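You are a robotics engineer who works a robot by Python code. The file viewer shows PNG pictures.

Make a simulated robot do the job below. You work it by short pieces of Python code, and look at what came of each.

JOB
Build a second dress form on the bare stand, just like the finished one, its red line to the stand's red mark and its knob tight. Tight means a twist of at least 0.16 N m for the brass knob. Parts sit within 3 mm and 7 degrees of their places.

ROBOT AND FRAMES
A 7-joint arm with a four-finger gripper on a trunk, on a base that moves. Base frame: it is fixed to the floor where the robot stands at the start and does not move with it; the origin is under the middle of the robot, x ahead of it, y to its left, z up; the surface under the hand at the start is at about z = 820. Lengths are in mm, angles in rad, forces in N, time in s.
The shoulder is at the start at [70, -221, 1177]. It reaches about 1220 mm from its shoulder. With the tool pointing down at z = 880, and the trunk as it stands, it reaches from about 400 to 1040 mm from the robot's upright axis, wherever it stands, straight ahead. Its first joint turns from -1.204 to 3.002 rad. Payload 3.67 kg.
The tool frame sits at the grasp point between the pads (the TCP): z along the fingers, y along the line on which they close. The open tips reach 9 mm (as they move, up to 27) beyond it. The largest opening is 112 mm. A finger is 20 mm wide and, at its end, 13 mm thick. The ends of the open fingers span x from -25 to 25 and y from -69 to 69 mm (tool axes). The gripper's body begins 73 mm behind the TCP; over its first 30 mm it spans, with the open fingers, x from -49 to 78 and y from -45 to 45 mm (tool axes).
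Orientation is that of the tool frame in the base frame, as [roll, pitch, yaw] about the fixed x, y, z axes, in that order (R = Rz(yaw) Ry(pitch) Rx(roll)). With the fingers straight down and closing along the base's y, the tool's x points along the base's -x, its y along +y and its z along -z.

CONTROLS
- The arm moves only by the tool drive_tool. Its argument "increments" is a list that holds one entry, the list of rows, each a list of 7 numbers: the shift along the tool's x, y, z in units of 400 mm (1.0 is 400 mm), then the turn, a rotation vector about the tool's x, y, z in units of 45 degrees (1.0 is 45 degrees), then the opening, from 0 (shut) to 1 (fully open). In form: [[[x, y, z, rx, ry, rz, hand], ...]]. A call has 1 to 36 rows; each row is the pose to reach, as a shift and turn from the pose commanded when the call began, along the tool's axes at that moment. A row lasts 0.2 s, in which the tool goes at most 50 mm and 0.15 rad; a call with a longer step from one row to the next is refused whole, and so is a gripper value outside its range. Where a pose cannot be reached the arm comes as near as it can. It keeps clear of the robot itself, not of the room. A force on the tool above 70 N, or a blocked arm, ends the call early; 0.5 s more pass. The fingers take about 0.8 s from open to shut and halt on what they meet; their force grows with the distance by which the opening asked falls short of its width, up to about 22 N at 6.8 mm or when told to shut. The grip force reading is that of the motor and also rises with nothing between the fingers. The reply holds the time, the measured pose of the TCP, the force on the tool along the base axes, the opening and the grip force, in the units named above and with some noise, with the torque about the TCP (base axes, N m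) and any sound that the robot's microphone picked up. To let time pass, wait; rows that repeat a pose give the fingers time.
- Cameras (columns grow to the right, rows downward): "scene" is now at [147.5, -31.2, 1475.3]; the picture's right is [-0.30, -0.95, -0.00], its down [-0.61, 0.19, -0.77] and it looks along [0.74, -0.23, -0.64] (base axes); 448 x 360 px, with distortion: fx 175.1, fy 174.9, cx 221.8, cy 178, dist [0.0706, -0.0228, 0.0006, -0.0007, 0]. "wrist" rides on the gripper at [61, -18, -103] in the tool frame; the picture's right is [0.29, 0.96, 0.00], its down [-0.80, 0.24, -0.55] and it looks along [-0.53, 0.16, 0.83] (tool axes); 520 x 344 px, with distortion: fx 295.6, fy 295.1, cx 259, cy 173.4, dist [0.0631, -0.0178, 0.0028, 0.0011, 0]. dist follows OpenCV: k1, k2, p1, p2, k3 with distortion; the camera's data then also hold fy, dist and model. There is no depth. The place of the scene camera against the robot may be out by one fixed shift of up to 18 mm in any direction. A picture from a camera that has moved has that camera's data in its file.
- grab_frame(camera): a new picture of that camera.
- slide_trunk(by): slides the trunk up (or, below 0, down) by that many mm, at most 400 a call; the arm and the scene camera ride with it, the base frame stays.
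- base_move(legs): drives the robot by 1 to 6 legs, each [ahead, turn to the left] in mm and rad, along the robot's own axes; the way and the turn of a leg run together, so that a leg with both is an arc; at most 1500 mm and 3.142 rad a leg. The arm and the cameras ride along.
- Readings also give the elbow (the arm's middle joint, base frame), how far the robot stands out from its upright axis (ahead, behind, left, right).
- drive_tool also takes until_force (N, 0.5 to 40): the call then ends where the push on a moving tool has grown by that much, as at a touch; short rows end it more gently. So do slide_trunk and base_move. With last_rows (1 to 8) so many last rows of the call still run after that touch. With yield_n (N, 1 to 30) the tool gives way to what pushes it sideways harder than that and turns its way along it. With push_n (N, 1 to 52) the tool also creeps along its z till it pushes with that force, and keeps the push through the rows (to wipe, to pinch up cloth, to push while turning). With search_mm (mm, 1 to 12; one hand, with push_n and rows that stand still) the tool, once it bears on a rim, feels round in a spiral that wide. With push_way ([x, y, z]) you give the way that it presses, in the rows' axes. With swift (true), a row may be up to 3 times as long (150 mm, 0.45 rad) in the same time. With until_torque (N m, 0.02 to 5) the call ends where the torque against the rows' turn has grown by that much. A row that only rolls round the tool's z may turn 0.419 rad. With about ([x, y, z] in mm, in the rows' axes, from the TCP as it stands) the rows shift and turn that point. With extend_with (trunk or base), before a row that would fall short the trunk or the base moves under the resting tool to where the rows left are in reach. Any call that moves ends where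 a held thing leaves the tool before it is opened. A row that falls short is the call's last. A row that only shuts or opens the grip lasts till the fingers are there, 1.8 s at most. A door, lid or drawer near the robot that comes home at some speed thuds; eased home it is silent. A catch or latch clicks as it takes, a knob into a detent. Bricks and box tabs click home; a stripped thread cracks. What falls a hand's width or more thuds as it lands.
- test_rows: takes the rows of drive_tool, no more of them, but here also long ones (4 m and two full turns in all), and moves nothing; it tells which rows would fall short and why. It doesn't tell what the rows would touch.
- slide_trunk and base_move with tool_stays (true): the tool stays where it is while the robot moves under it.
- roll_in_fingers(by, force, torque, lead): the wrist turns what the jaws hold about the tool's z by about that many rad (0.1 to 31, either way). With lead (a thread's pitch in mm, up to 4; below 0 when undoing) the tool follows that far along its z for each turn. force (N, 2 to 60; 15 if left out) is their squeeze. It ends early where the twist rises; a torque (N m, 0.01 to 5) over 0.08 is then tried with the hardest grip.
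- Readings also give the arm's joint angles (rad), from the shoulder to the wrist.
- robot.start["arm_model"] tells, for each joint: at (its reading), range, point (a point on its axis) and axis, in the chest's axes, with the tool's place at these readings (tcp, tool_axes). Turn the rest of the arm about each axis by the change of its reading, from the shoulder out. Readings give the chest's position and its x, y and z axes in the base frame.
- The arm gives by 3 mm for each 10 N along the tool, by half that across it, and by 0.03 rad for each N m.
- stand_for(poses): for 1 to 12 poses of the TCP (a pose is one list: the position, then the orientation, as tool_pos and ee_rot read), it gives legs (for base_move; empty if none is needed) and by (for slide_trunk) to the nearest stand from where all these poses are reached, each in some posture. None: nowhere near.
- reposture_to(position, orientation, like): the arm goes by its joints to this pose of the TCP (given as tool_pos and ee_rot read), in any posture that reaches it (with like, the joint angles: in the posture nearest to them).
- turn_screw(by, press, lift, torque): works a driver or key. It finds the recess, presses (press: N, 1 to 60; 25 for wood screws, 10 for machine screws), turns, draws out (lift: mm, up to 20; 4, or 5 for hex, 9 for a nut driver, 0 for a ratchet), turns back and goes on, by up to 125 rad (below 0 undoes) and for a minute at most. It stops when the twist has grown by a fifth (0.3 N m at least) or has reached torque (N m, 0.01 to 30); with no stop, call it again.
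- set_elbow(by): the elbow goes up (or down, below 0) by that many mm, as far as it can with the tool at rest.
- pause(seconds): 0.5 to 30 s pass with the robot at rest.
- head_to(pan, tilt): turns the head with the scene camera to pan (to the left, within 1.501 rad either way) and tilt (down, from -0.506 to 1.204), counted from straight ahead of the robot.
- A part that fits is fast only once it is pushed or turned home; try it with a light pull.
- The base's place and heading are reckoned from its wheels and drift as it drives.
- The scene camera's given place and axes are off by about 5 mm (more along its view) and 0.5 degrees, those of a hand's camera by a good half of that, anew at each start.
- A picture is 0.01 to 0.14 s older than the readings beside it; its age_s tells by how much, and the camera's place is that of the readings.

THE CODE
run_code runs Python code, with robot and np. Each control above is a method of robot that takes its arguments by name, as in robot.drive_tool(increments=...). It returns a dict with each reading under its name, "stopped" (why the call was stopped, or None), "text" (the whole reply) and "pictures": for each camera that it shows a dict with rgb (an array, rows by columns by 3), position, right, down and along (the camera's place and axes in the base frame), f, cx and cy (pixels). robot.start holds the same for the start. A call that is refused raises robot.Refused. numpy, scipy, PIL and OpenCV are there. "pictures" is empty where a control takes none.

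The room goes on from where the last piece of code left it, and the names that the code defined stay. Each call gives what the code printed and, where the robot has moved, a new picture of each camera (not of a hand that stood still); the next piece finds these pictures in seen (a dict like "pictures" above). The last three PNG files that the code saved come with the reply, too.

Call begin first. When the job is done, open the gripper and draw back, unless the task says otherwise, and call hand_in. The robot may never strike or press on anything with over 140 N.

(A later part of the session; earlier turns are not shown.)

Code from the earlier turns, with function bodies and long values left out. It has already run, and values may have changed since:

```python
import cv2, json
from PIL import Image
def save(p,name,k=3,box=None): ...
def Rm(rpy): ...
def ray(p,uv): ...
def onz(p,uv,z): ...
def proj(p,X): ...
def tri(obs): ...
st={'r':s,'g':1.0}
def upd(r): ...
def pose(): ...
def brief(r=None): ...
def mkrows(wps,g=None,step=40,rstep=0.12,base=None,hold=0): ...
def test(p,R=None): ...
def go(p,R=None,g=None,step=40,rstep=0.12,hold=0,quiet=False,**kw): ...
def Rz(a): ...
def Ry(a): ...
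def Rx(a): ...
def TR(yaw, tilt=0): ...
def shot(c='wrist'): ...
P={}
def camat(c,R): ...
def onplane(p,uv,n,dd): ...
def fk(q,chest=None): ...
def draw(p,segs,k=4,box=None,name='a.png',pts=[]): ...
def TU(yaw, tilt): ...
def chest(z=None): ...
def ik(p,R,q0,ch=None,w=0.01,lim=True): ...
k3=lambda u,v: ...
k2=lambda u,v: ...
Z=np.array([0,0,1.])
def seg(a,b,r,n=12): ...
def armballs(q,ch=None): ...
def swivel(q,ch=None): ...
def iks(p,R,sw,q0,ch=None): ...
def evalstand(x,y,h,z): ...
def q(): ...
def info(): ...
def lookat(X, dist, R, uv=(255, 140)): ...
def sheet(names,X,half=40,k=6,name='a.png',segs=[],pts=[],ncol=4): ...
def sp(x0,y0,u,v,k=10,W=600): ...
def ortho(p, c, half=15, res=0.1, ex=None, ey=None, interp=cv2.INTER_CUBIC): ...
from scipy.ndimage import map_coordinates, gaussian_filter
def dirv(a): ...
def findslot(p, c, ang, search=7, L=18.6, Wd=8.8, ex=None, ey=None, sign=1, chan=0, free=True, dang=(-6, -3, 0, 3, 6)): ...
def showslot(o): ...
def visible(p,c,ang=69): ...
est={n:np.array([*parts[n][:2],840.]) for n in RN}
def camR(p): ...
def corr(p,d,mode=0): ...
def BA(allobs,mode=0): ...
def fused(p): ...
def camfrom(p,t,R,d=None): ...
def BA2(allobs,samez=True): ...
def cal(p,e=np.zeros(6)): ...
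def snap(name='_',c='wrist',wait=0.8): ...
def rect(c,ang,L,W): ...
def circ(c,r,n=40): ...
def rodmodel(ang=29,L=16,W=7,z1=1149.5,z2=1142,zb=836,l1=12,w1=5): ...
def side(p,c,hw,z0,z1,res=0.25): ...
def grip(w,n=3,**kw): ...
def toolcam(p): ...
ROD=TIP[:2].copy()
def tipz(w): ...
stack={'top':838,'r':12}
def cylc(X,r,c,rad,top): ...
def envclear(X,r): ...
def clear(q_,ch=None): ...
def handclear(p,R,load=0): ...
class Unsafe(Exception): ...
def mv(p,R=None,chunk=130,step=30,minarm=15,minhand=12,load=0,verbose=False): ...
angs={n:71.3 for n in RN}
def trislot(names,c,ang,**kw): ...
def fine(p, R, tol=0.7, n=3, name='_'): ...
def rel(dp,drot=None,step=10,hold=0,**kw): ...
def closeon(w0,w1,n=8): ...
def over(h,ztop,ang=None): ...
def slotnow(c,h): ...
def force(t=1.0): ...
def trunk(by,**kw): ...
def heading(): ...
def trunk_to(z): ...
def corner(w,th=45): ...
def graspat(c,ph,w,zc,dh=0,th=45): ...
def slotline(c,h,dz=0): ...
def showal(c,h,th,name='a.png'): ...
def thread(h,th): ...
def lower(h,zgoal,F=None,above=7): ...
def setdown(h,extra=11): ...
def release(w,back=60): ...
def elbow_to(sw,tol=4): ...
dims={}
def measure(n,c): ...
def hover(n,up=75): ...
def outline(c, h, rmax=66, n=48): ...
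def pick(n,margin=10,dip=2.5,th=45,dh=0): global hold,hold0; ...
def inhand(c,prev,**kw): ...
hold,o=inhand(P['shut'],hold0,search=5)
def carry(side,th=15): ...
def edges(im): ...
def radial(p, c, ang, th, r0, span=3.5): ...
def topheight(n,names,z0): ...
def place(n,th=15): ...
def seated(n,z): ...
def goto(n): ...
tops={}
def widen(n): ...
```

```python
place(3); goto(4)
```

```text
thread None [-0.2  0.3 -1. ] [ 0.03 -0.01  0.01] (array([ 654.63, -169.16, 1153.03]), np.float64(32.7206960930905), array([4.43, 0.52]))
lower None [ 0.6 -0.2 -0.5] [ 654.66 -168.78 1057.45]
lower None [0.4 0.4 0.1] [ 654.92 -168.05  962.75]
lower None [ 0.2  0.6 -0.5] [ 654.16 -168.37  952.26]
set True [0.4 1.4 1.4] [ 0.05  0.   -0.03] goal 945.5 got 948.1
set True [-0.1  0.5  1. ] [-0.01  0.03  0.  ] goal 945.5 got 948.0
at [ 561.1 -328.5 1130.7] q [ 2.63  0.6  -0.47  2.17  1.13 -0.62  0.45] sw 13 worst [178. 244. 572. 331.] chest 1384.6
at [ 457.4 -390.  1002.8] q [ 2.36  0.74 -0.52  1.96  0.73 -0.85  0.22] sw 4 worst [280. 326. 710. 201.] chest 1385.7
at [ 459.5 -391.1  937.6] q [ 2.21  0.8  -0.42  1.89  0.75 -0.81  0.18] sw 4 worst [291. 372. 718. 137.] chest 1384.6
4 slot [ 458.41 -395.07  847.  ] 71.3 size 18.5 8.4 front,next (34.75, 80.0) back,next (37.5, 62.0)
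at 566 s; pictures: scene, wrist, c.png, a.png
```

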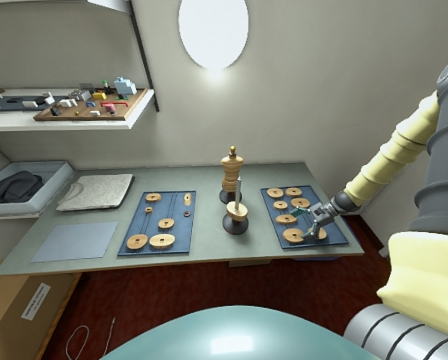

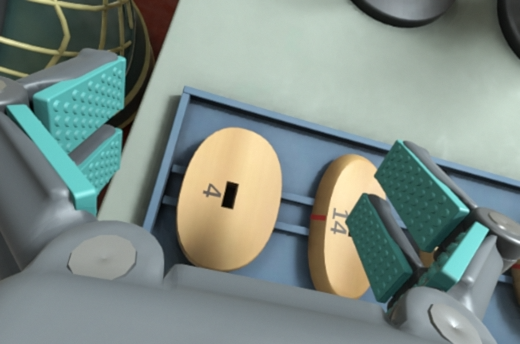

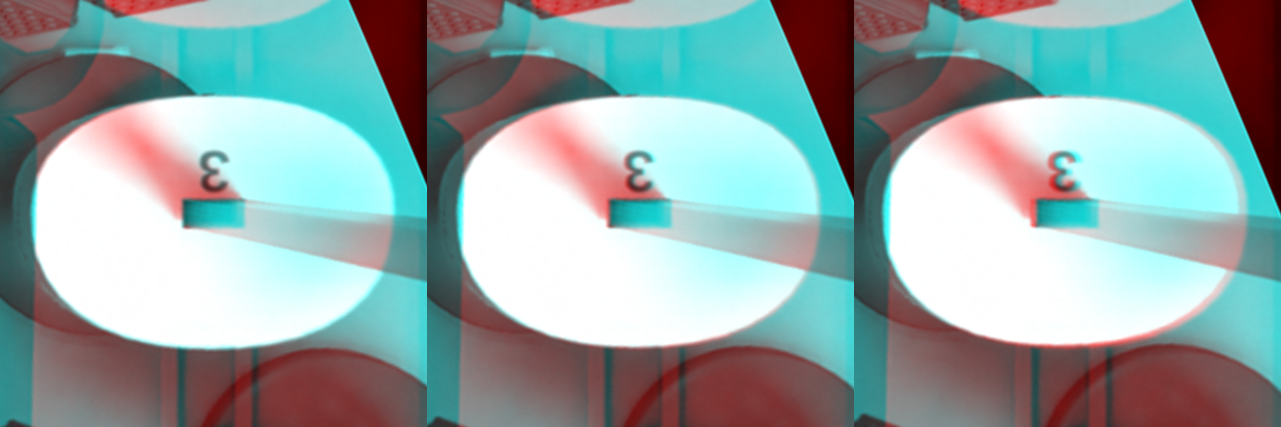

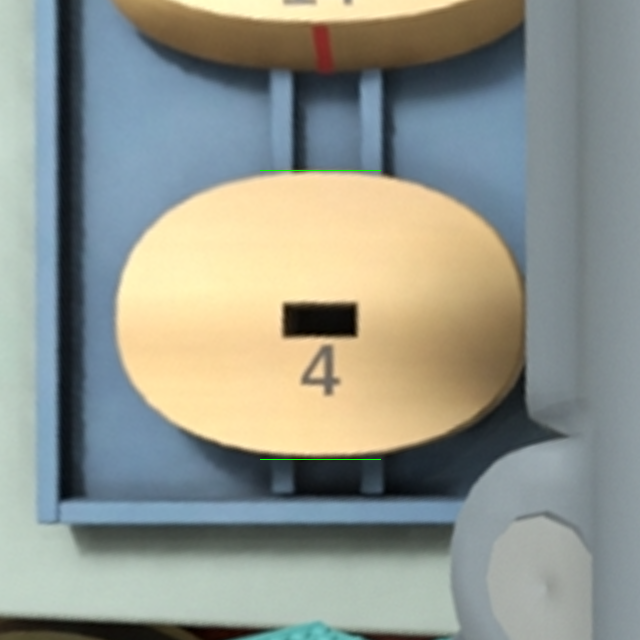

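```python
def prof(p,c,d,z,a0,a1,w=8):
    a=np.arange(a0,a1,0.1); e=np.cross(d,Z); out=0
    for s_ in np.linspace(-w,w,9):
        X=np.array([c[0],c[1],z])+a[:,None]*d+s_*e; uv=proj(p,X); out=out+map_coordinates(p['rgb'].astype(float).mean(2),[uv[:,1],uv[:,0]],order=3)
    return a,out/9
ims=[]
for z in (832,835,838):
    row=[ortho(P[n],np.array([*est[4][:2],z])+40*dirv(161.3)+25*dirv(71.3),45,0.25,dirv(251.3),dirv(161.3)) for n in ('hov4','c8','c2','c1')]
    for im in row:
        for y in range(180,260,20): cv2.line(im,(0,y),(25,y),(255,0,0),1)
    ims.append(np.hstack(row))
Image.fromarray(np.vstack(ims)).save('a.png')
```

```text
at 566 s; pictures: a.png
```

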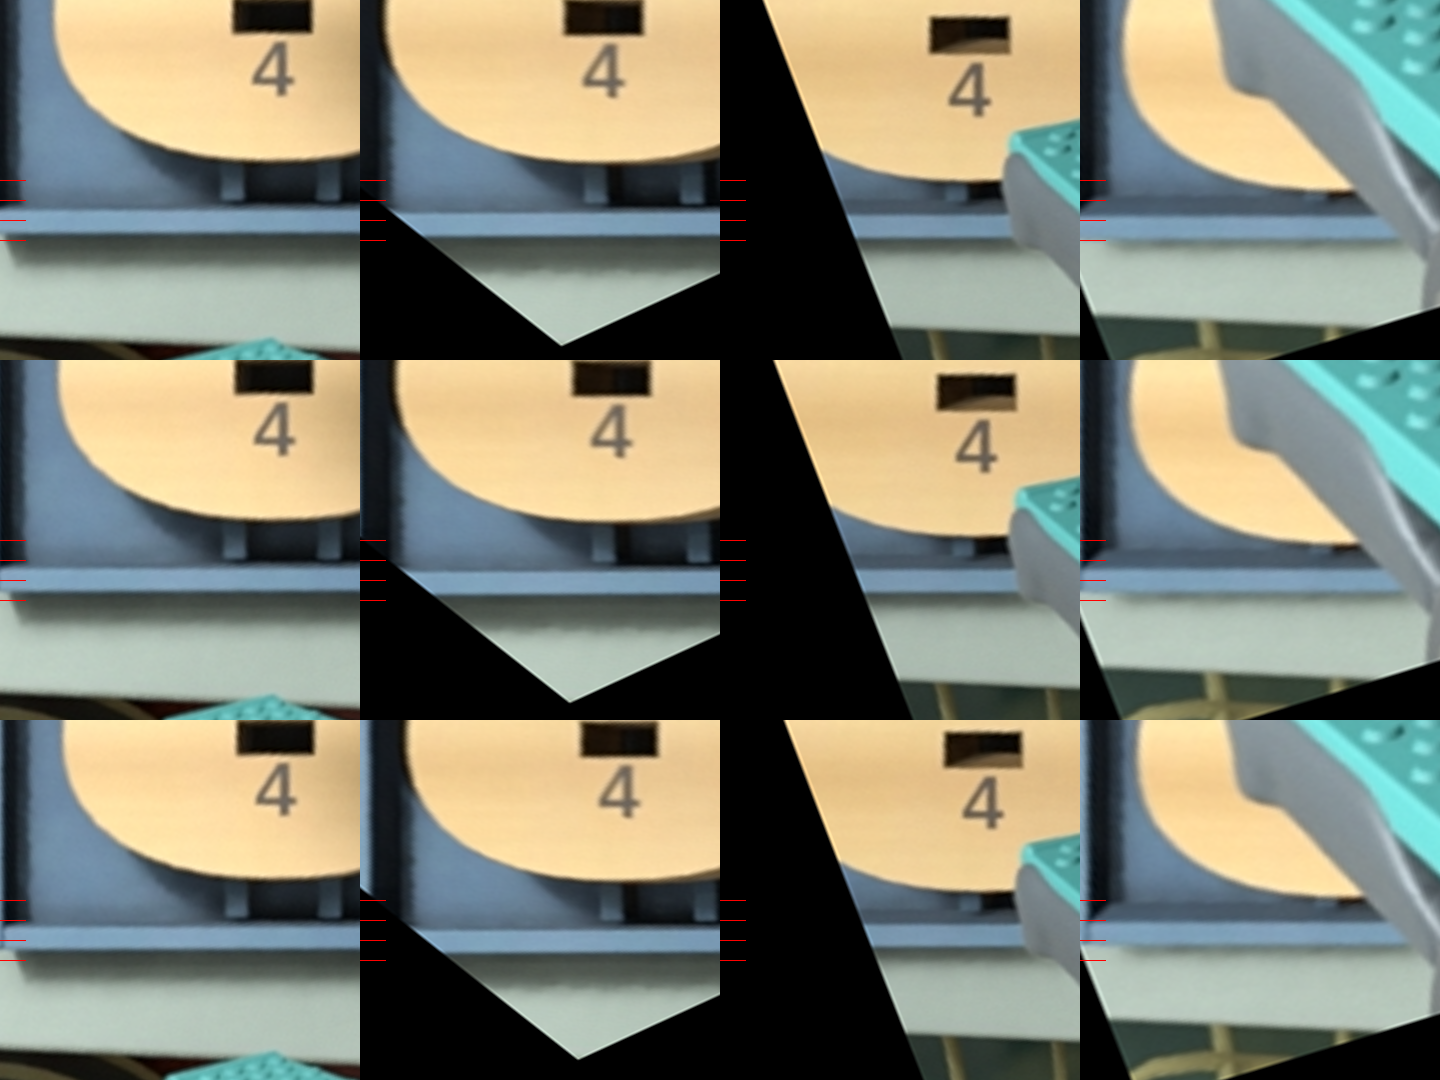

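```python
def shift(n,d,margin=8,zc=837.5):
    # grip high and move the slice by d toward its front (below 0: back), lifted by 1.5 mm
    fr,bk=dims[n]; w=fr+bk; cen=est[n]+(fr-bk)/2*dirv(angs[n]+90)
    G,R=graspat(cen,angs[n],w,zc)
    grip(w+margin); mv(G+[0,0,22],R); c=fine(G+[0,0,18],R,n=2,name='pre0')
    o=findslot(c,est[n],angs[n],search=4); e=G+(o['c']-est[n])*[1,1,0]-c['T']
    r=rel(e,step=2.5,until_force=3.5)
    if r['stopped']: brief(); raise Unsafe('touched on the way down')
    closeon(w+margin,w-12); brief()
    rel([0,0,2.5],step=2); r=rel(d*dirv(angs[n]+90),step=2,until_force=5); brief(); rel([0,0,-2],step=1)
    closeon(st['r']['opening'],w+margin,n=5); rel([0,0,25],step=6)
    est[n]=est[n]+d*dirv(angs[n]+90); keep=dims[n]; hover(n); dims[n]=keep
widen(4); shift(4,-7.5)
```

```text
dims (np.float64(35.75), np.float64(40.5))
at [ 459.7 -394.7  891.7] q [ 2.1   0.85 -0.33  1.83  0.75 -0.79  0.16] sw 5 worst [283. 373. 721.  92.] chest 1383.7
fine err [-0.65 -0.23 -0.2 ] [-1.3  2.7 -3.7] F [-0.2, -0.5, -0.8]
t 574.4 pos [460.8, -393.7, 870.8] rot [-3.139, -0.783, 1.247] F [-1.3, 0.6, 1.3] M [0.0, -0.04, 0.0] open 73.2 18.8 stop None q [2.042, 0.866, -0.286, 1.798, 0.747, -0.775, 0.159]
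t 576.3 pos [467.1, -396.8, 872.6] rot [-3.138, -0.783, 1.247] F [-0.2, 0.2, -1.3] M [0.02, -0.03, -0.03] open 73.2 18.9 stop None q [2.044, 0.857, -0.283, 1.789, 0.747, -0.782, 0.171]
at [ 464.9 -393.7  935.9] q [ 2.2   0.81 -0.4   1.88  0.74 -0.8   0.19] sw 5 worst [289. 369. 720. 136.] chest 1387.8
4 slot [ 464.73 -397.74  847.  ] 71.3 size 18.5 8.4 front,next (34.75, 80.0) back,next (37.5, 55.5)
at 583 s; pictures: scene, wrist, a.png
```

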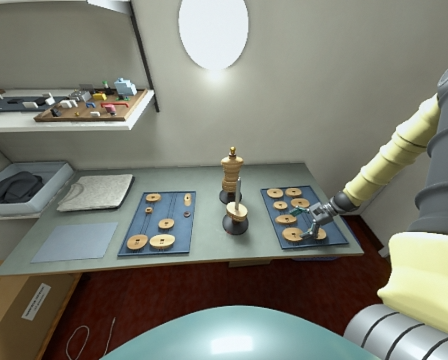

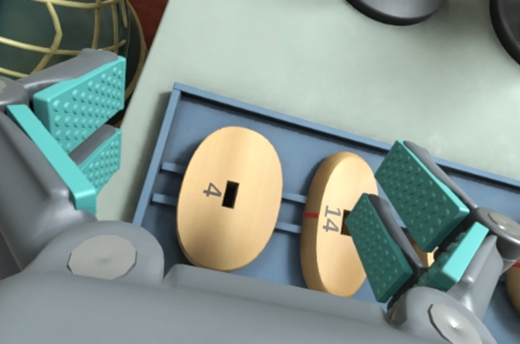

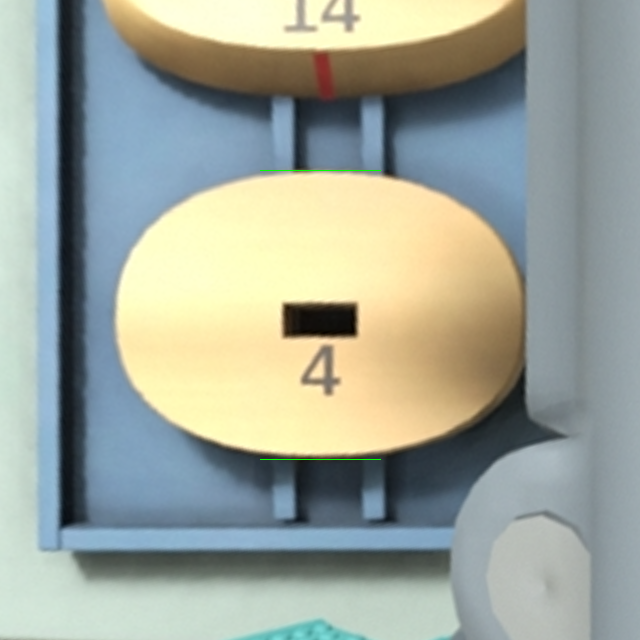

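```python
pick(4,margin=6); carry('R')
```

```text
at [ 468.5 -397.   888.8] q [ 2.08  0.85 -0.3   1.8   0.74 -0.78  0.18] sw 6 worst [278. 366. 719.  87.] chest 1385.9
fine err [ 1.05 -0.24 -0.07] [-0.9 -6.7 -2.1] F [-0.8, 0.1, -0.5]
seen shift [-1.17  0.45  0.  ] move [ -0.12   0.21 -25.07]
corner z 828.7 centre offset in tool [-11.97  -0.6    8.45] F [-0.6, -0.3, -0.5]
t 592.0 pos [467.9, -397.1, 863.8] rot [-3.132, -0.786, 1.229] F [-1.2, -0.1, 1.1] M [-0.05, -0.06, 0.01] open 75.1 17.5 stop None q [2.016, 0.866, -0.262, 1.773, 0.752, -0.782, 0.175]
in hand shift [ 0.18  0.38 -0.01] size [18.75  8.75] con 193
lift None [0.6, 0.1, -0.6] 75.1
in hand shift [-0.04 -0.03 -0.39] size [18.75  8.75] con 156
at [ 467.3 -395.7  980.2] q [ 2.3   0.76 -0.47  1.92  0.73 -0.85  0.23] sw 4 worst [302. 366. 716. 180.] chest 1385.9
at [ 538.2 -341.4 1230.1] q [ 2.79  0.43 -0.61  2.21  1.05 -0.79  0.59] sw 7 worst [284. 326. 659. 264.] chest 1384.8
at [ 658.8 -167.5 1219.7] q [ 2.68  0.35 -0.13  2.3   1.82 -0.42  0.35] sw 14 worst [125. 190. 443. 418.] chest 1384.4
at [ 658.2 -171.6 1195.6] q [ 2.63  0.34 -0.14  2.29  1.89 -0.46  0.27] sw 13 worst [107. 179. 447. 396.] chest 1386.9
fine err [ 0.87 -0.34 -0.03] [-4.3  1.4  0.4] F [-0.2, 0.3, -0.6]
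(array([ 653.41, -168.03, 1180.53]), np.float64(32.575593876046305), array([-1.38, -4.32])) opening 75.1
at 607 s; pictures: scene, wrist, b.png, a.png
```

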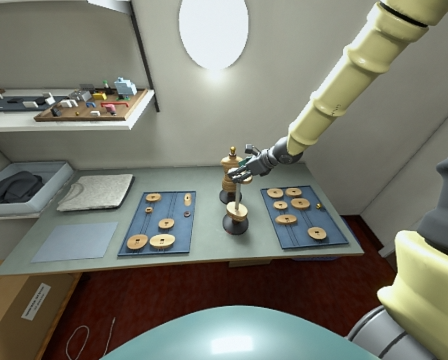

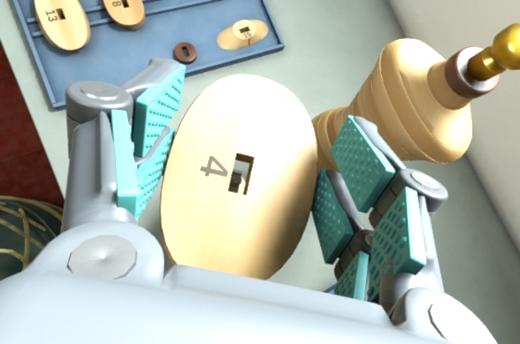

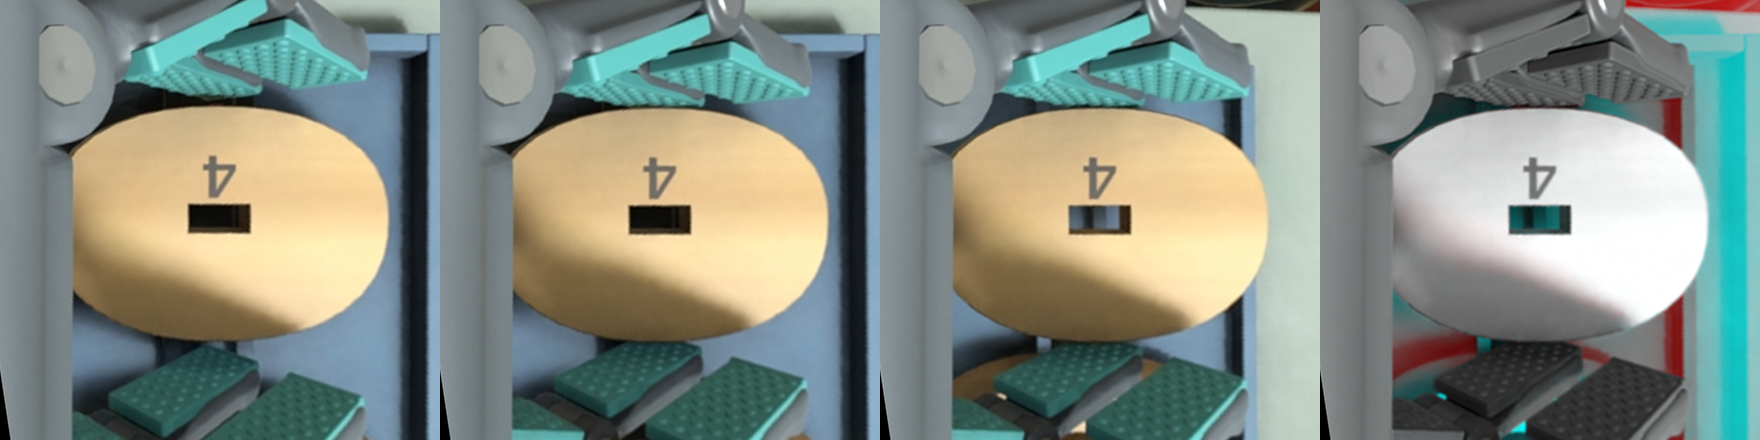

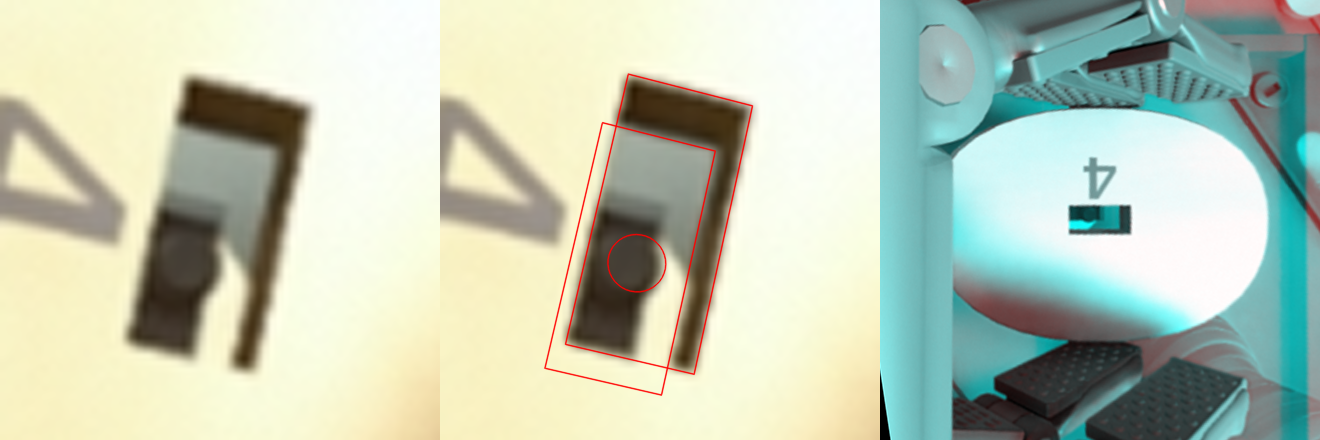

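```python
def thread(h,th):
    c=P['al']; C=slotnow(c,h)[0]; e=np.r_[(ROD-C[:2])*0.85,0]; p0,R0=pose()
    rows=mkrows([(p0+e-[0,0,3],None),(p0+e-[0,0,C[2]-th-1138],None)],step=1.5)
    r=upd(robot.drive_tool(increments=[rows],until_force=3.5)); F,M=force(0.6); c=snap('th',wait=0); print('thread',r['stopped'],F,M,slotnow(c,h))
    return r['stopped'] is None,F,c
def place(n,th=15):
    zgoal=stack['top']+th
    ok,F,c=thread(hold,th)
    if not ok: raise Unsafe('thread stopped')
    if not lower(hold,zgoal,F): raise Unsafe('lower stopped')
    finish(n,zgoal)
def finish(n,zgoal):
    z=slotnow(P['lo'],hold)[0][2]
    for i in range(2):
        r=rel([0,0,zgoal-z-2.5],step=0.8,until_force=3.5); F,M=force(0.6); c=snap('sd',wait=0); z=slotnow(c,hold)[0][2]
        print('set',bool(r['stopped']),F,M,'goal',zgoal,'got',round(z,1))
        if z<zgoal+1.5 or F[2]>0.8: break
    if abs(z-zgoal)>5: raise Unsafe('height off')
    w=st['r']['opening']; release(min(112,w+22)); stack.update(top=zgoal,r=62); P[f'after{n}']=P['after']; seated(n,zgoal)
stack['top']=945.2
place(4); goto(5)
```

```text
thread None [ 0.8  0.3 -0.6] [-0.01  0.01 -0.01] (array([ 655.03, -168.86, 1153.35]), np.float64(32.55112504170108), array([-1.69, -4.38]))
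lower None [0.  2.2 0. ] [ 653.84 -169.17 1058.23]
eased [0.   0.55]
lower None [ 0.3 -0.5 -0.5] [ 654.38 -168.99  967.58]
set True [-0.6  1.5  0.2] [ 0.01 -0.02  0.04] goal 960.2 got 964.3
set True [-0.3  1.6  0.8] [-0.01 -0.01  0.05] goal 960.2 got 964.2
at [ 561.1 -330.3 1131.6] q [ 2.59  0.53 -0.5   2.17  1.23 -0.72  0.38] sw 7 worst [178. 243. 573. 331.] chest 1384.5
at [ 694.5 -595.6  999.4] q [ 1.87  0.67 -0.32  1.03  0.79 -1.38  0.61] sw -8 worst [289. 285. 661. 198.] chest 1382.1
at [ 692.9 -596.8  938.2] q [ 1.73  0.68 -0.26  0.93  0.83 -1.38  0.59] sw -10 worst [338. 351. 660. 136.] chest 1383.3
5 slot [ 691.55 -598.34  847.  ] 71.9 size 18.5 8.5 front,next (33.0, 54.75) back,next (33.75, 80.25)
at 652 s; pictures: scene, wrist, c.png, a.png
```

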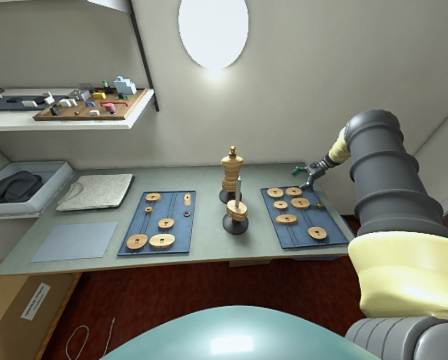

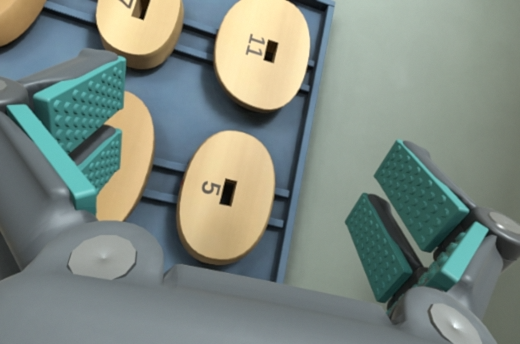

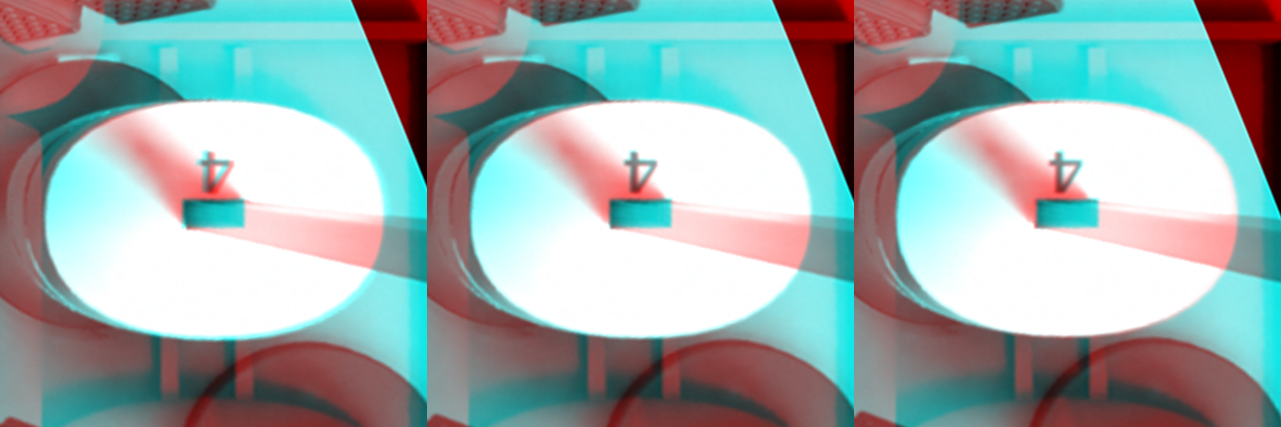

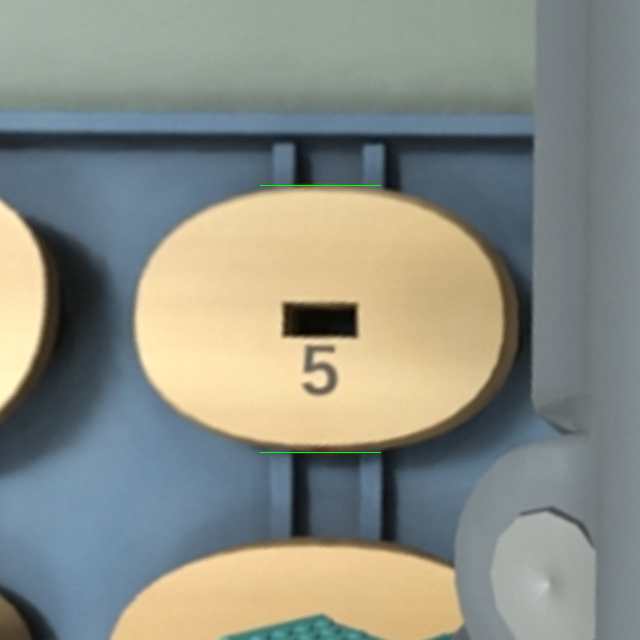

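```python
stack['top']=960.4
widen(5); dims[5]=(34.2,36.5); pick(5,margin=9,dip=-5.3)
```

```text
dims (np.float64(34.75), np.float64(37.5))
at [ 694.5 -595.8  896.8] q [ 1.63  0.68 -0.21  0.85  0.84 -1.38  0.59] sw -11 worst [317. 342. 659.  97.] chest 1383.3
fine err [-0.49  0.2  -0.02] [ 0.8 -2.2 -2.2] F [0.6, 0.1, -0.5]
seen shift [ 0.2  -0.03  0.  ] move [ -0.29   0.17 -25.02]
corner z 837.3 centre offset in tool [-17.58   0.78  16.23] F [0.2, 0.1, 0.0]
t 660.9 pos [692.5, -597.9, 871.5] rot [3.138, -0.79, 1.258] F [0.2, 0.6, 0.4] M [-0.04, 0.02, -0.01] open 67.9 20.8 stop None q [1.56, 0.684, -0.176, 0.794, 0.852, -1.388, 0.586]
in hand shift [-0.59 -0.66  0.66] size [18.75  8.75] con 137
lift None [0.2, 0.5, -0.2] 67.9
in hand shift [-0.02 -0.03 -0.  ] size [18.75  8.75] con 136
at 664 s; pictures: scene, wrist, b.png
```

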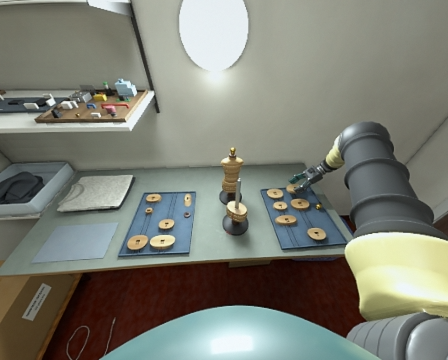

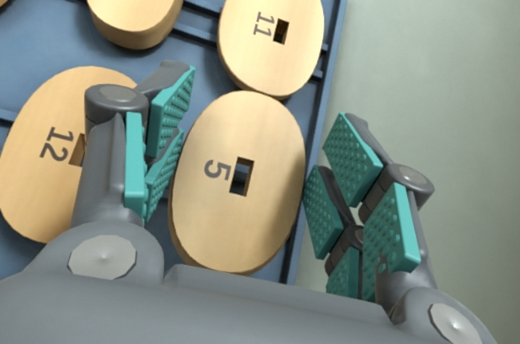

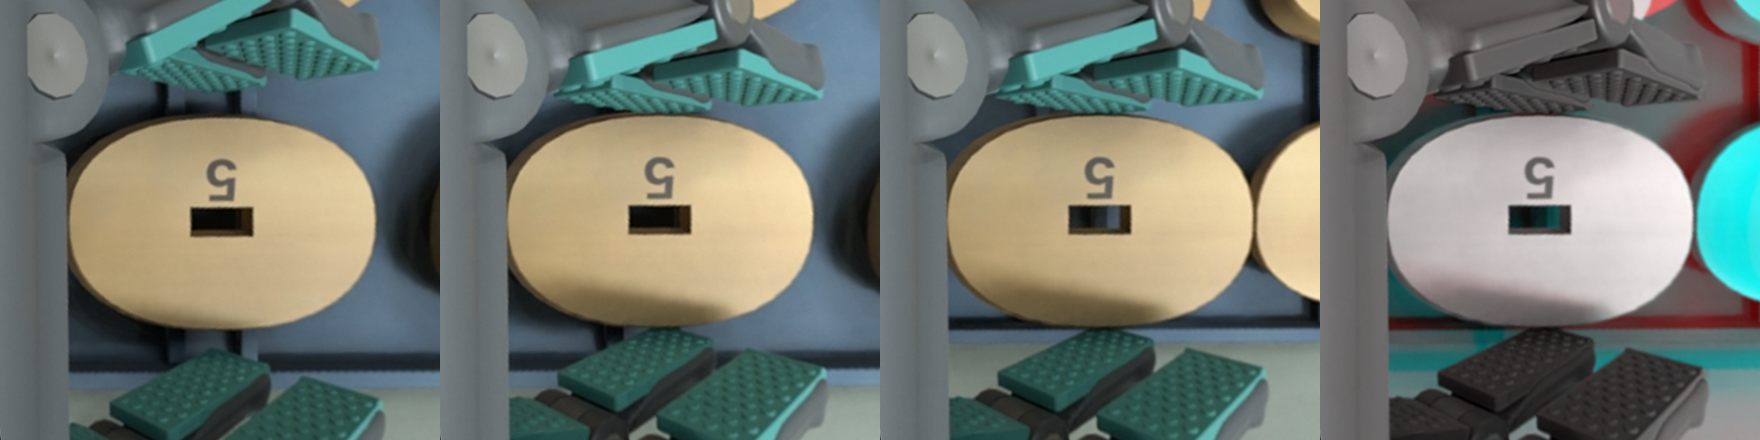

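```python
c=snap('w',wait=5); h2,o=inhand(c,hold,search=3); print(c['open'])
if np.abs(o['x'][:2]).max()<0.3: carry('R')
```

```text
in hand shift [-0.03 -0.02 -0.01] size [18.75  8.75] con 147
67.9
at [ 693.1 -596.3  982.7] q [ 1.81  0.67 -0.29  0.98  0.8  -1.39  0.59] sw -8 worst [361. 363. 662. 181.] chest 1391.0
at [ 540.1 -340.4 1237.8] q [ 2.75  0.37 -0.64  2.21  1.11 -0.86  0.55] sw 2 worst [290. 306. 658. 245.] chest 1391.2
at [ 657.9 -168.9 1229.5] q [ 2.68  0.24 -0.19  2.29  1.75 -0.53  0.46] sw 7 worst [137. 197. 445. 431.] chest 1391.6
at [ 656.3 -167.9 1206.3] q [ 2.62  0.24 -0.2   2.3   1.86 -0.57  0.34] sw 6 worst [115. 185. 445. 405.] chest 1391.0
fine err [ 0.5  -0.47  2.57] [2.2 1.  0.4] F [-0.7, 0.6, -0.2]
(array([ 653.79, -168.01, 1177.93]), np.float64(32.579537026347396), array([-1.02,  2.2 ])) opening 67.9
at 683 s; pictures: scene, wrist, a.png
```

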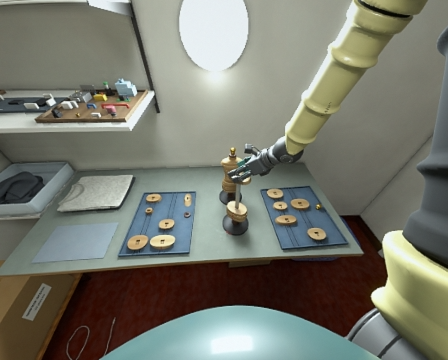

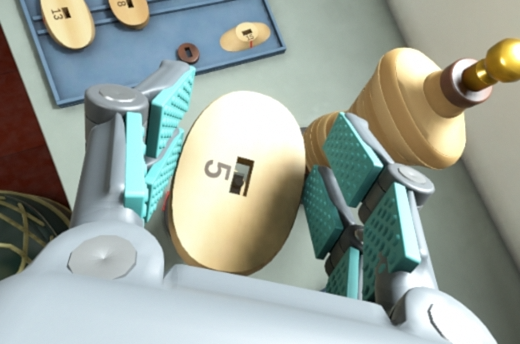

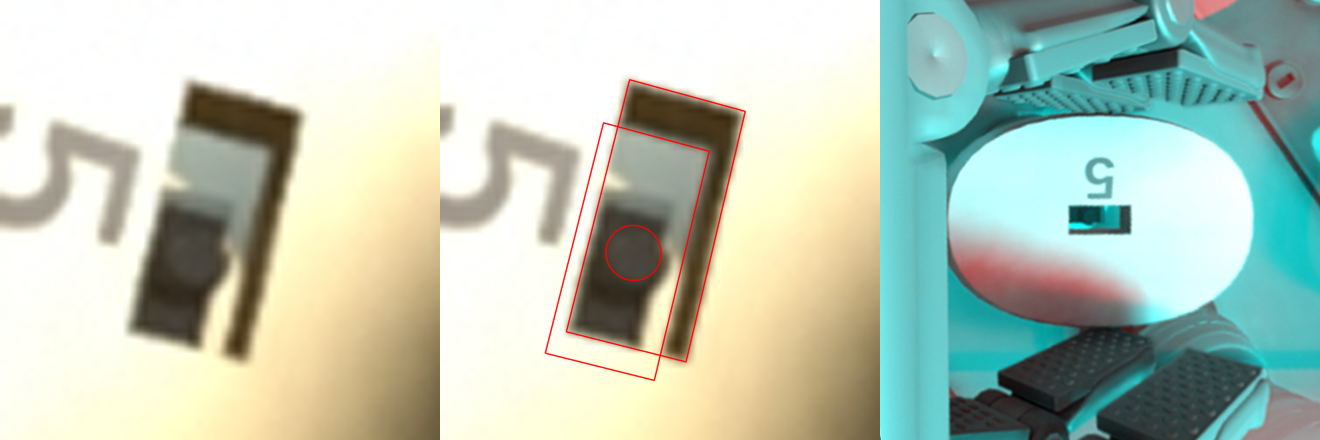

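```python
place(5); goto(6)
```

```text
thread stopped in row 17: the force on the tool changed by as much as was asked; the commanded pose now lies on the row's line, as far along as the tool got [ 0.6 -0.5  0.2] [-0.06  0.   -0.02] (array([ 652.69, -167.72, 1158.31]), np.float64(32.562901859096606), array([-2.44,  2.94]))
Traceback (most recent call last):
  File "code67", line 2, in <module>
    place(5); goto(6)
    ~~~~~^^^
  File "code64", line 10, in place
    if not ok: raise Unsafe('thread stopped')
               ^^^^^^^^^^^^^^^^^^^^^^^^^^^^^^
Unsafe: thread stopped
at 688 s; pictures: scene, wrist
```

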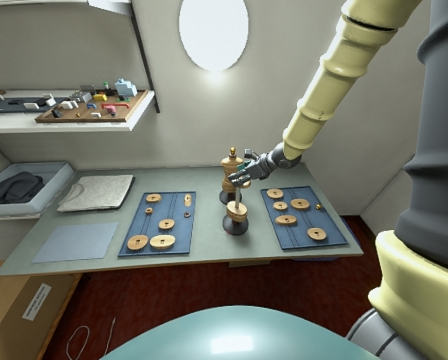

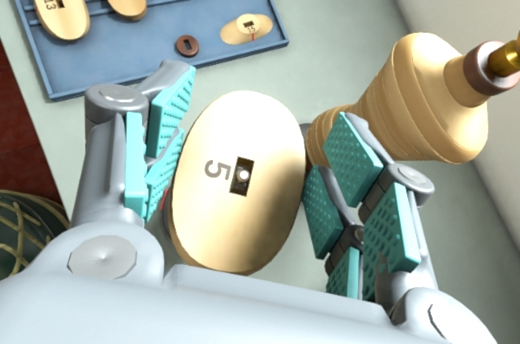

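```python
_=inhand(P['th'],hold,search=3)
def thread(h,th,first='al'):
    c=P[first]
    for i in range(3):
        C=slotnow(c,h)[0]; e=np.r_[(ROD-C[:2])*0.8,0]; p0,R0=pose(); d=C[2]-th-1137
        rows=mkrows([(p0+e-[0,0,3 if i==0 and first=='al' else 0],None),(p0+e-[0,0,d],None)],step=1.5)
        r=upd(robot.drive_tool(increments=[rows],until_force=4)); F,M=force(0.6); c=snap('th',wait=0); print('thread',bool(r['stopped']),F,M,slotnow(c,h))
        if not r['stopped'] or slotnow(c,h)[0][2]-th>1149: break
    return r['stopped'] is None,F,c
ok,F,c=thread(hold,15,'th')
if ok and lower(hold,stack['top']+15,F): finish(5,stack['top']+15); goto(6)
```

```text
in hand shift [ 0.02 -0.02  0.01] size [18.75  8.75] con 161
thread False [-0.1 -0.8 -1.5] [-0.02 -0.01  0.04] (array([ 654.31, -168.1 , 1153.25]), np.float64(32.571093618278205), array([-1.52,  1.35]))
lower None [ 0.5 -0.2  0.4] [ 654.58 -167.86 1057.78]
lower None [-0.3  0.1 -0.6] [ 653.43 -167.86  981.48]
set True [ 0.2 -1.3  0.7] [-0.09 -0.04  0.01] goal 975.4 got 976.4
at [ 631.4  -19.8 1230.2] q [ 2.69  0.11  0.02  2.39  1.92 -0.56  0.34] sw 6 worst [128. 221. 357. 411.] chest 1383.4
at [ 698.9  171.2 1120.9] q [ 2.38 -0.15  0.27  2.12  2.05 -0.59  0.25] sw 5 worst [144. 228. 206. 320.] chest 1384.5
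swivel 5 clear [168. 239. 206. 320.] elbow [478.9, -24.6, 1729.5] chest z 1384.5
at [ 770.4  190.  1019.1] q [ 2.12 -0.15  0.25  1.85  1.84 -0.56  0.33] sw 8 worst [151. 188. 185. 218.] chest 1385.2
at [1011.3  211.4  976.3] q [ 1.79 -0.23  0.14  1.04  1.14 -0.64  1.17] sw 5 worst [182. 162.  96. 175.] chest 1384.7
at [1013.1  211.3  937.1] q [ 1.72 -0.23  0.14  0.98  1.13 -0.63  1.16] sw 6 worst [180. 155. 116. 135.] chest 1384.7
6 slot [1010.34  209.7   847.5 ] 66.8 size 18.6 8.6 front,next (30.5, 80.0) back,next (29.0, 80.25)
at 730 s; pictures: scene, wrist, c.png, a.png
```

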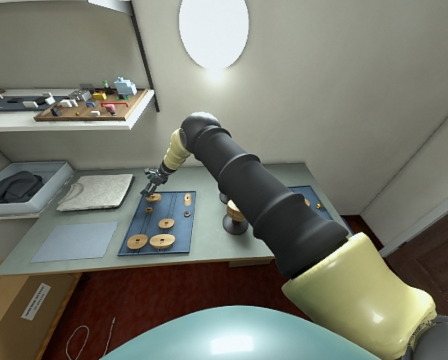

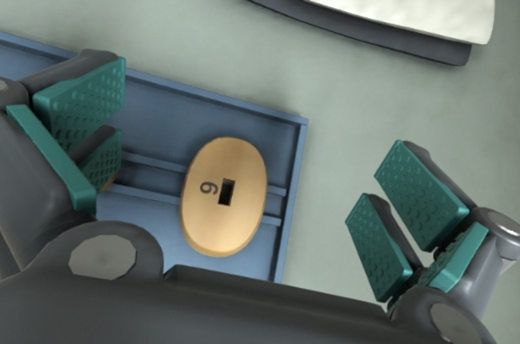

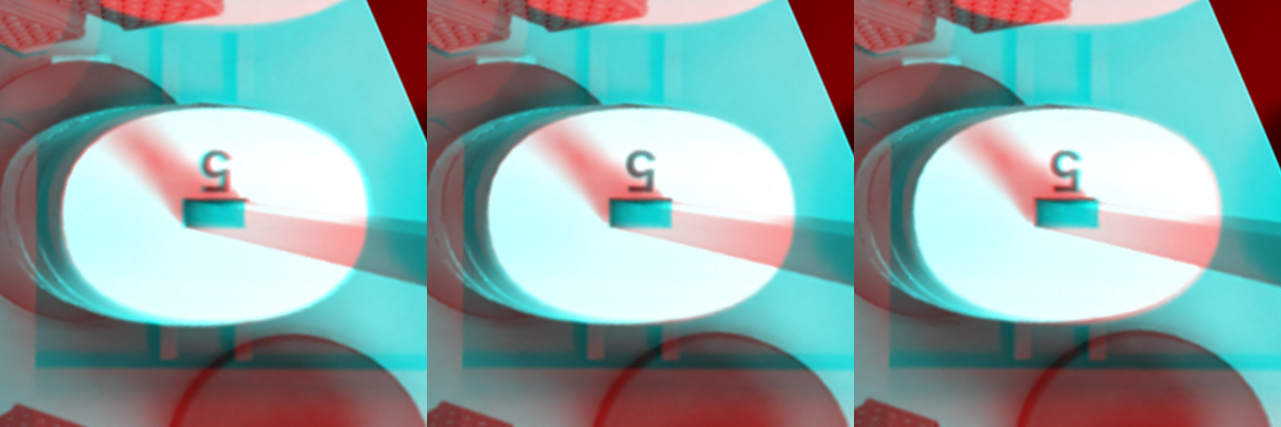

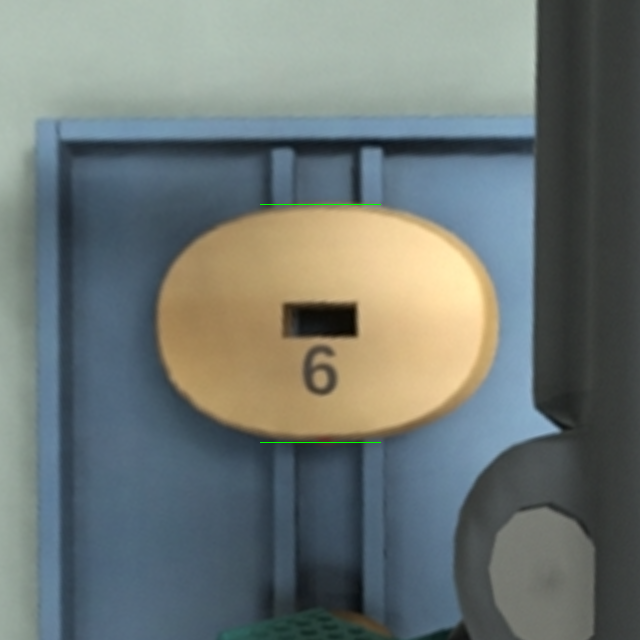

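```python
def steady(t=2):
    c=snap('w',wait=t); h2,o=inhand(c,hold,search=3); return np.abs(o['x'][:2]).max()<0.35 and abs(o['x'][2])<1.2
tops[6]=dims[6]; dims[6]=(31.3,32.2); pick(6,margin=10,dip=-5.0)
if steady(): carry('L')
```

```text
at [1012.5  209.7  901.4] q [ 1.65 -0.23  0.13  0.92  1.11 -0.63  1.15] sw 7 worst [164. 152. 133. 101.] chest 1386.3
fine err [ 0.46 -1.75 -0.1 ] [-8.7 -2.8 -1.2] F [-0.3, -0.1, -0.1]
seen shift [0.26 1.03 0.  ] move [  0.72  -0.72 -25.1 ]
corner z 836.2 centre offset in tool [-17.18   0.12  15.61] F [0.3, 0.7, 0.1]
t 738.6 pos [1010.3, 210.3, 871.3] rot [-3.13, -0.792, 1.155] F [0.4, -0.9, -0.1] M [0.0, 0.04, 0.05] open 60.6 17.9 stop None q [1.585, -0.223, 0.129, 0.852, 1.103, -0.644, 1.159]
in hand shift [ 0.38 -0.03  0.1 ] size [18.75  8.75] con 35
lift None [0.4, 0.2, -0.2] 60.6
in hand shift [-0.02 -0.01 -0.32] size [18.75  8.75] con 42
in hand shift [-0.02 -0.   -0.24] size [18.75  8.75] con 48
at [1011.6  211.   979.4] q [ 1.79 -0.22  0.15  1.03  1.13 -0.65  1.18] sw 6 worst [200. 160.  97. 178.] chest 1387.5
at [ 758.6  191.  1038.5] q [ 2.05  0.14  0.5   1.89  1.79 -0.24  0.14] sw 30 worst [136. 154. 129. 208.] chest 1384.9
at [ 700.6  170.5 1131.2] q [ 2.33  0.06  0.41  2.13  2.14 -0.36  0.04] sw 20 worst [176. 243. 201. 332.] chest 1384.9
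at [ 631.7  -17.8 1238.6] q [ 2.68  0.39  0.17  2.39  2.07 -0.26  0.07] sw 24 worst [150. 231. 272. 384.] chest 1383.8
at [ 655.1 -168.2 1229.1] q [ 2.73  0.62 -0.01  2.3   1.97 -0.14  0.09] sw 32 worst [135. 197. 401. 428.] chest 1384.7
at [ 658.5 -166.8 1202. ] q [ 2.67  0.55 -0.04  2.3   2.02 -0.26  0.04] sw 26 worst [112. 184. 444. 402.] chest 1384.4
fine err [-0.35 -0.37  0.07] [ 0.3  4.8 -1.6] F [-0.1, 0.2, -0.2]
(array([ 654.73, -168.07, 1180.43]), np.float64(32.693511841295596), array([-4.85,  0.28])) opening 60.6
at 762 s; pictures: scene, wrist, b.png, a.png
```

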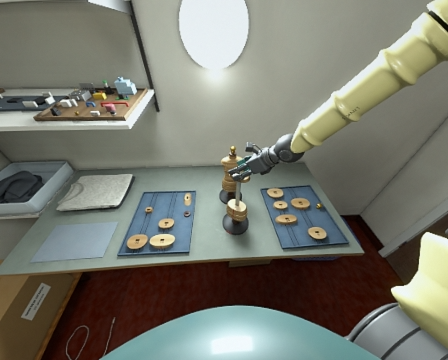

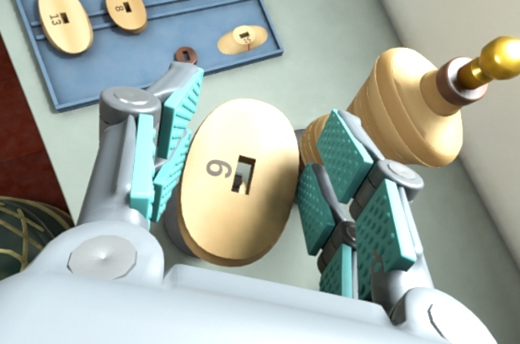

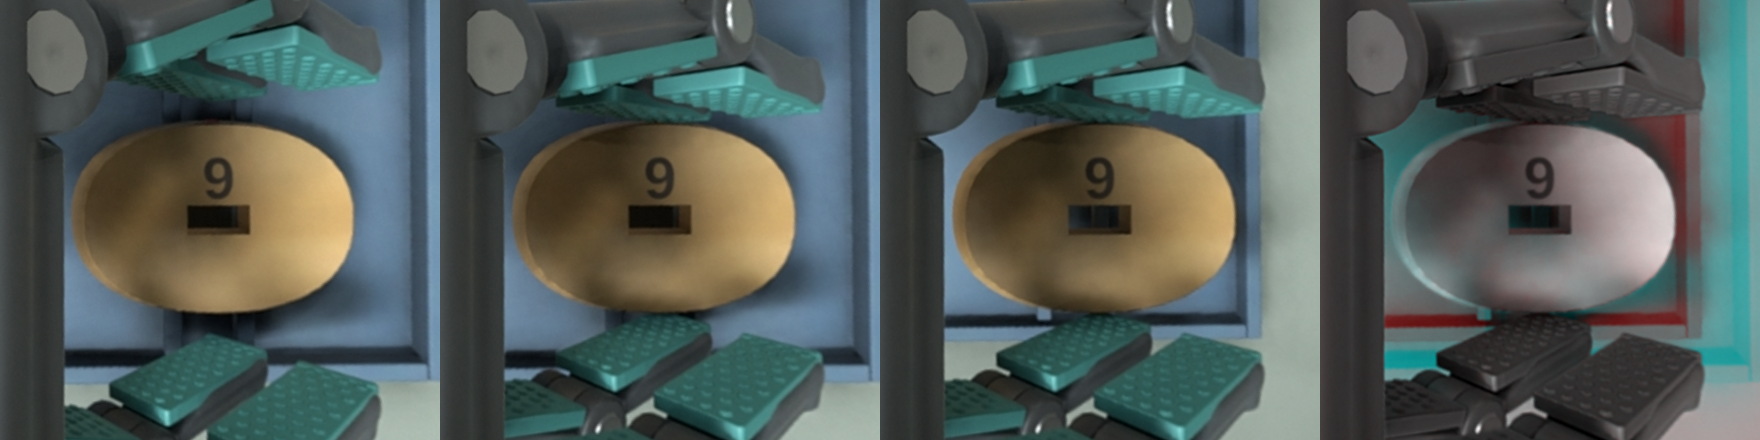

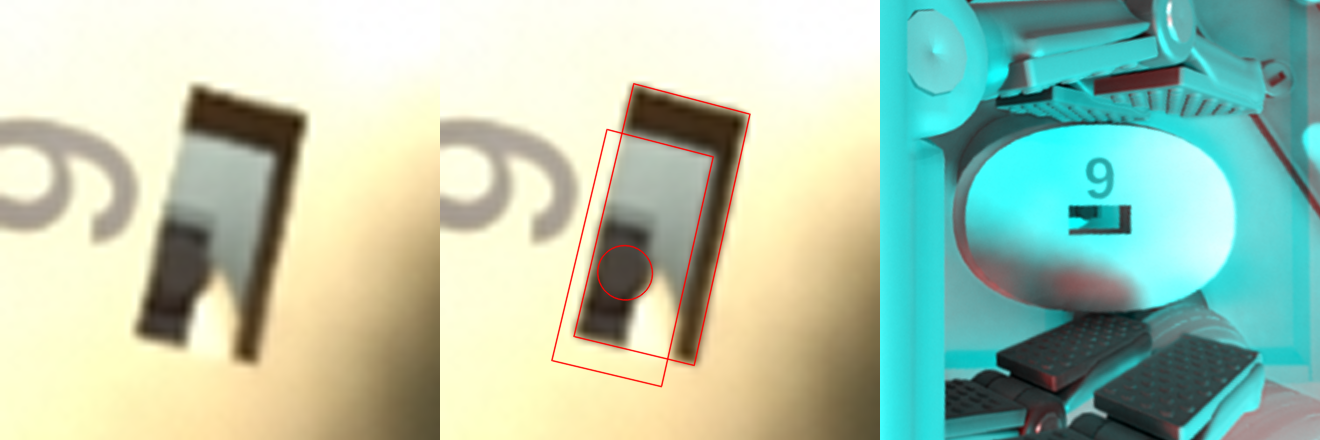

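```python
place(6); goto(7)
```

```text
thread False [ 2.5  1.7 -0.6] [ 0.01 -0.03 -0.01] (array([ 653.57, -169.02, 1152.77]), np.float64(32.484224402582704), array([-7.36, -0.42]))
eased [0.62 0.42]
lower None [ 0.3 -0.8 -1.3] [ 654.16 -168.75 1057.42]
lower None [ 0.3 -0.3  0.5] [ 654.08 -168.41  996.83]
set True [0.1 0.8 2.1] [ 0.06  0.04 -0.04] goal 990.4 got 991.7
at [ 561.  -326.4 1139.3] q [ 2.69  0.65 -0.46  2.18  1.06 -0.56  0.5 ] sw 18 worst [183. 247. 574. 340.] chest 1385.2
at [ 642.  -453.6 1003.1] q [ 2.12  0.67 -0.28  1.52  0.69 -1.04  0.53] sw 5 worst [265. 268. 677. 202.] chest 1387.0
at [ 642.2 -454.8  935.9] q [ 1.99  0.7  -0.19  1.46  0.71 -1.    0.49] sw 5 worst [272. 278. 676. 137.] chest 1387.9
7 slot [ 640.94 -458.03  847.  ] 71.3 size 18.4 8.5 front,next (28.75, 62.75) back,next (26.5, 53.0)
at 802 s; pictures: scene, wrist, c.png, a.png
```

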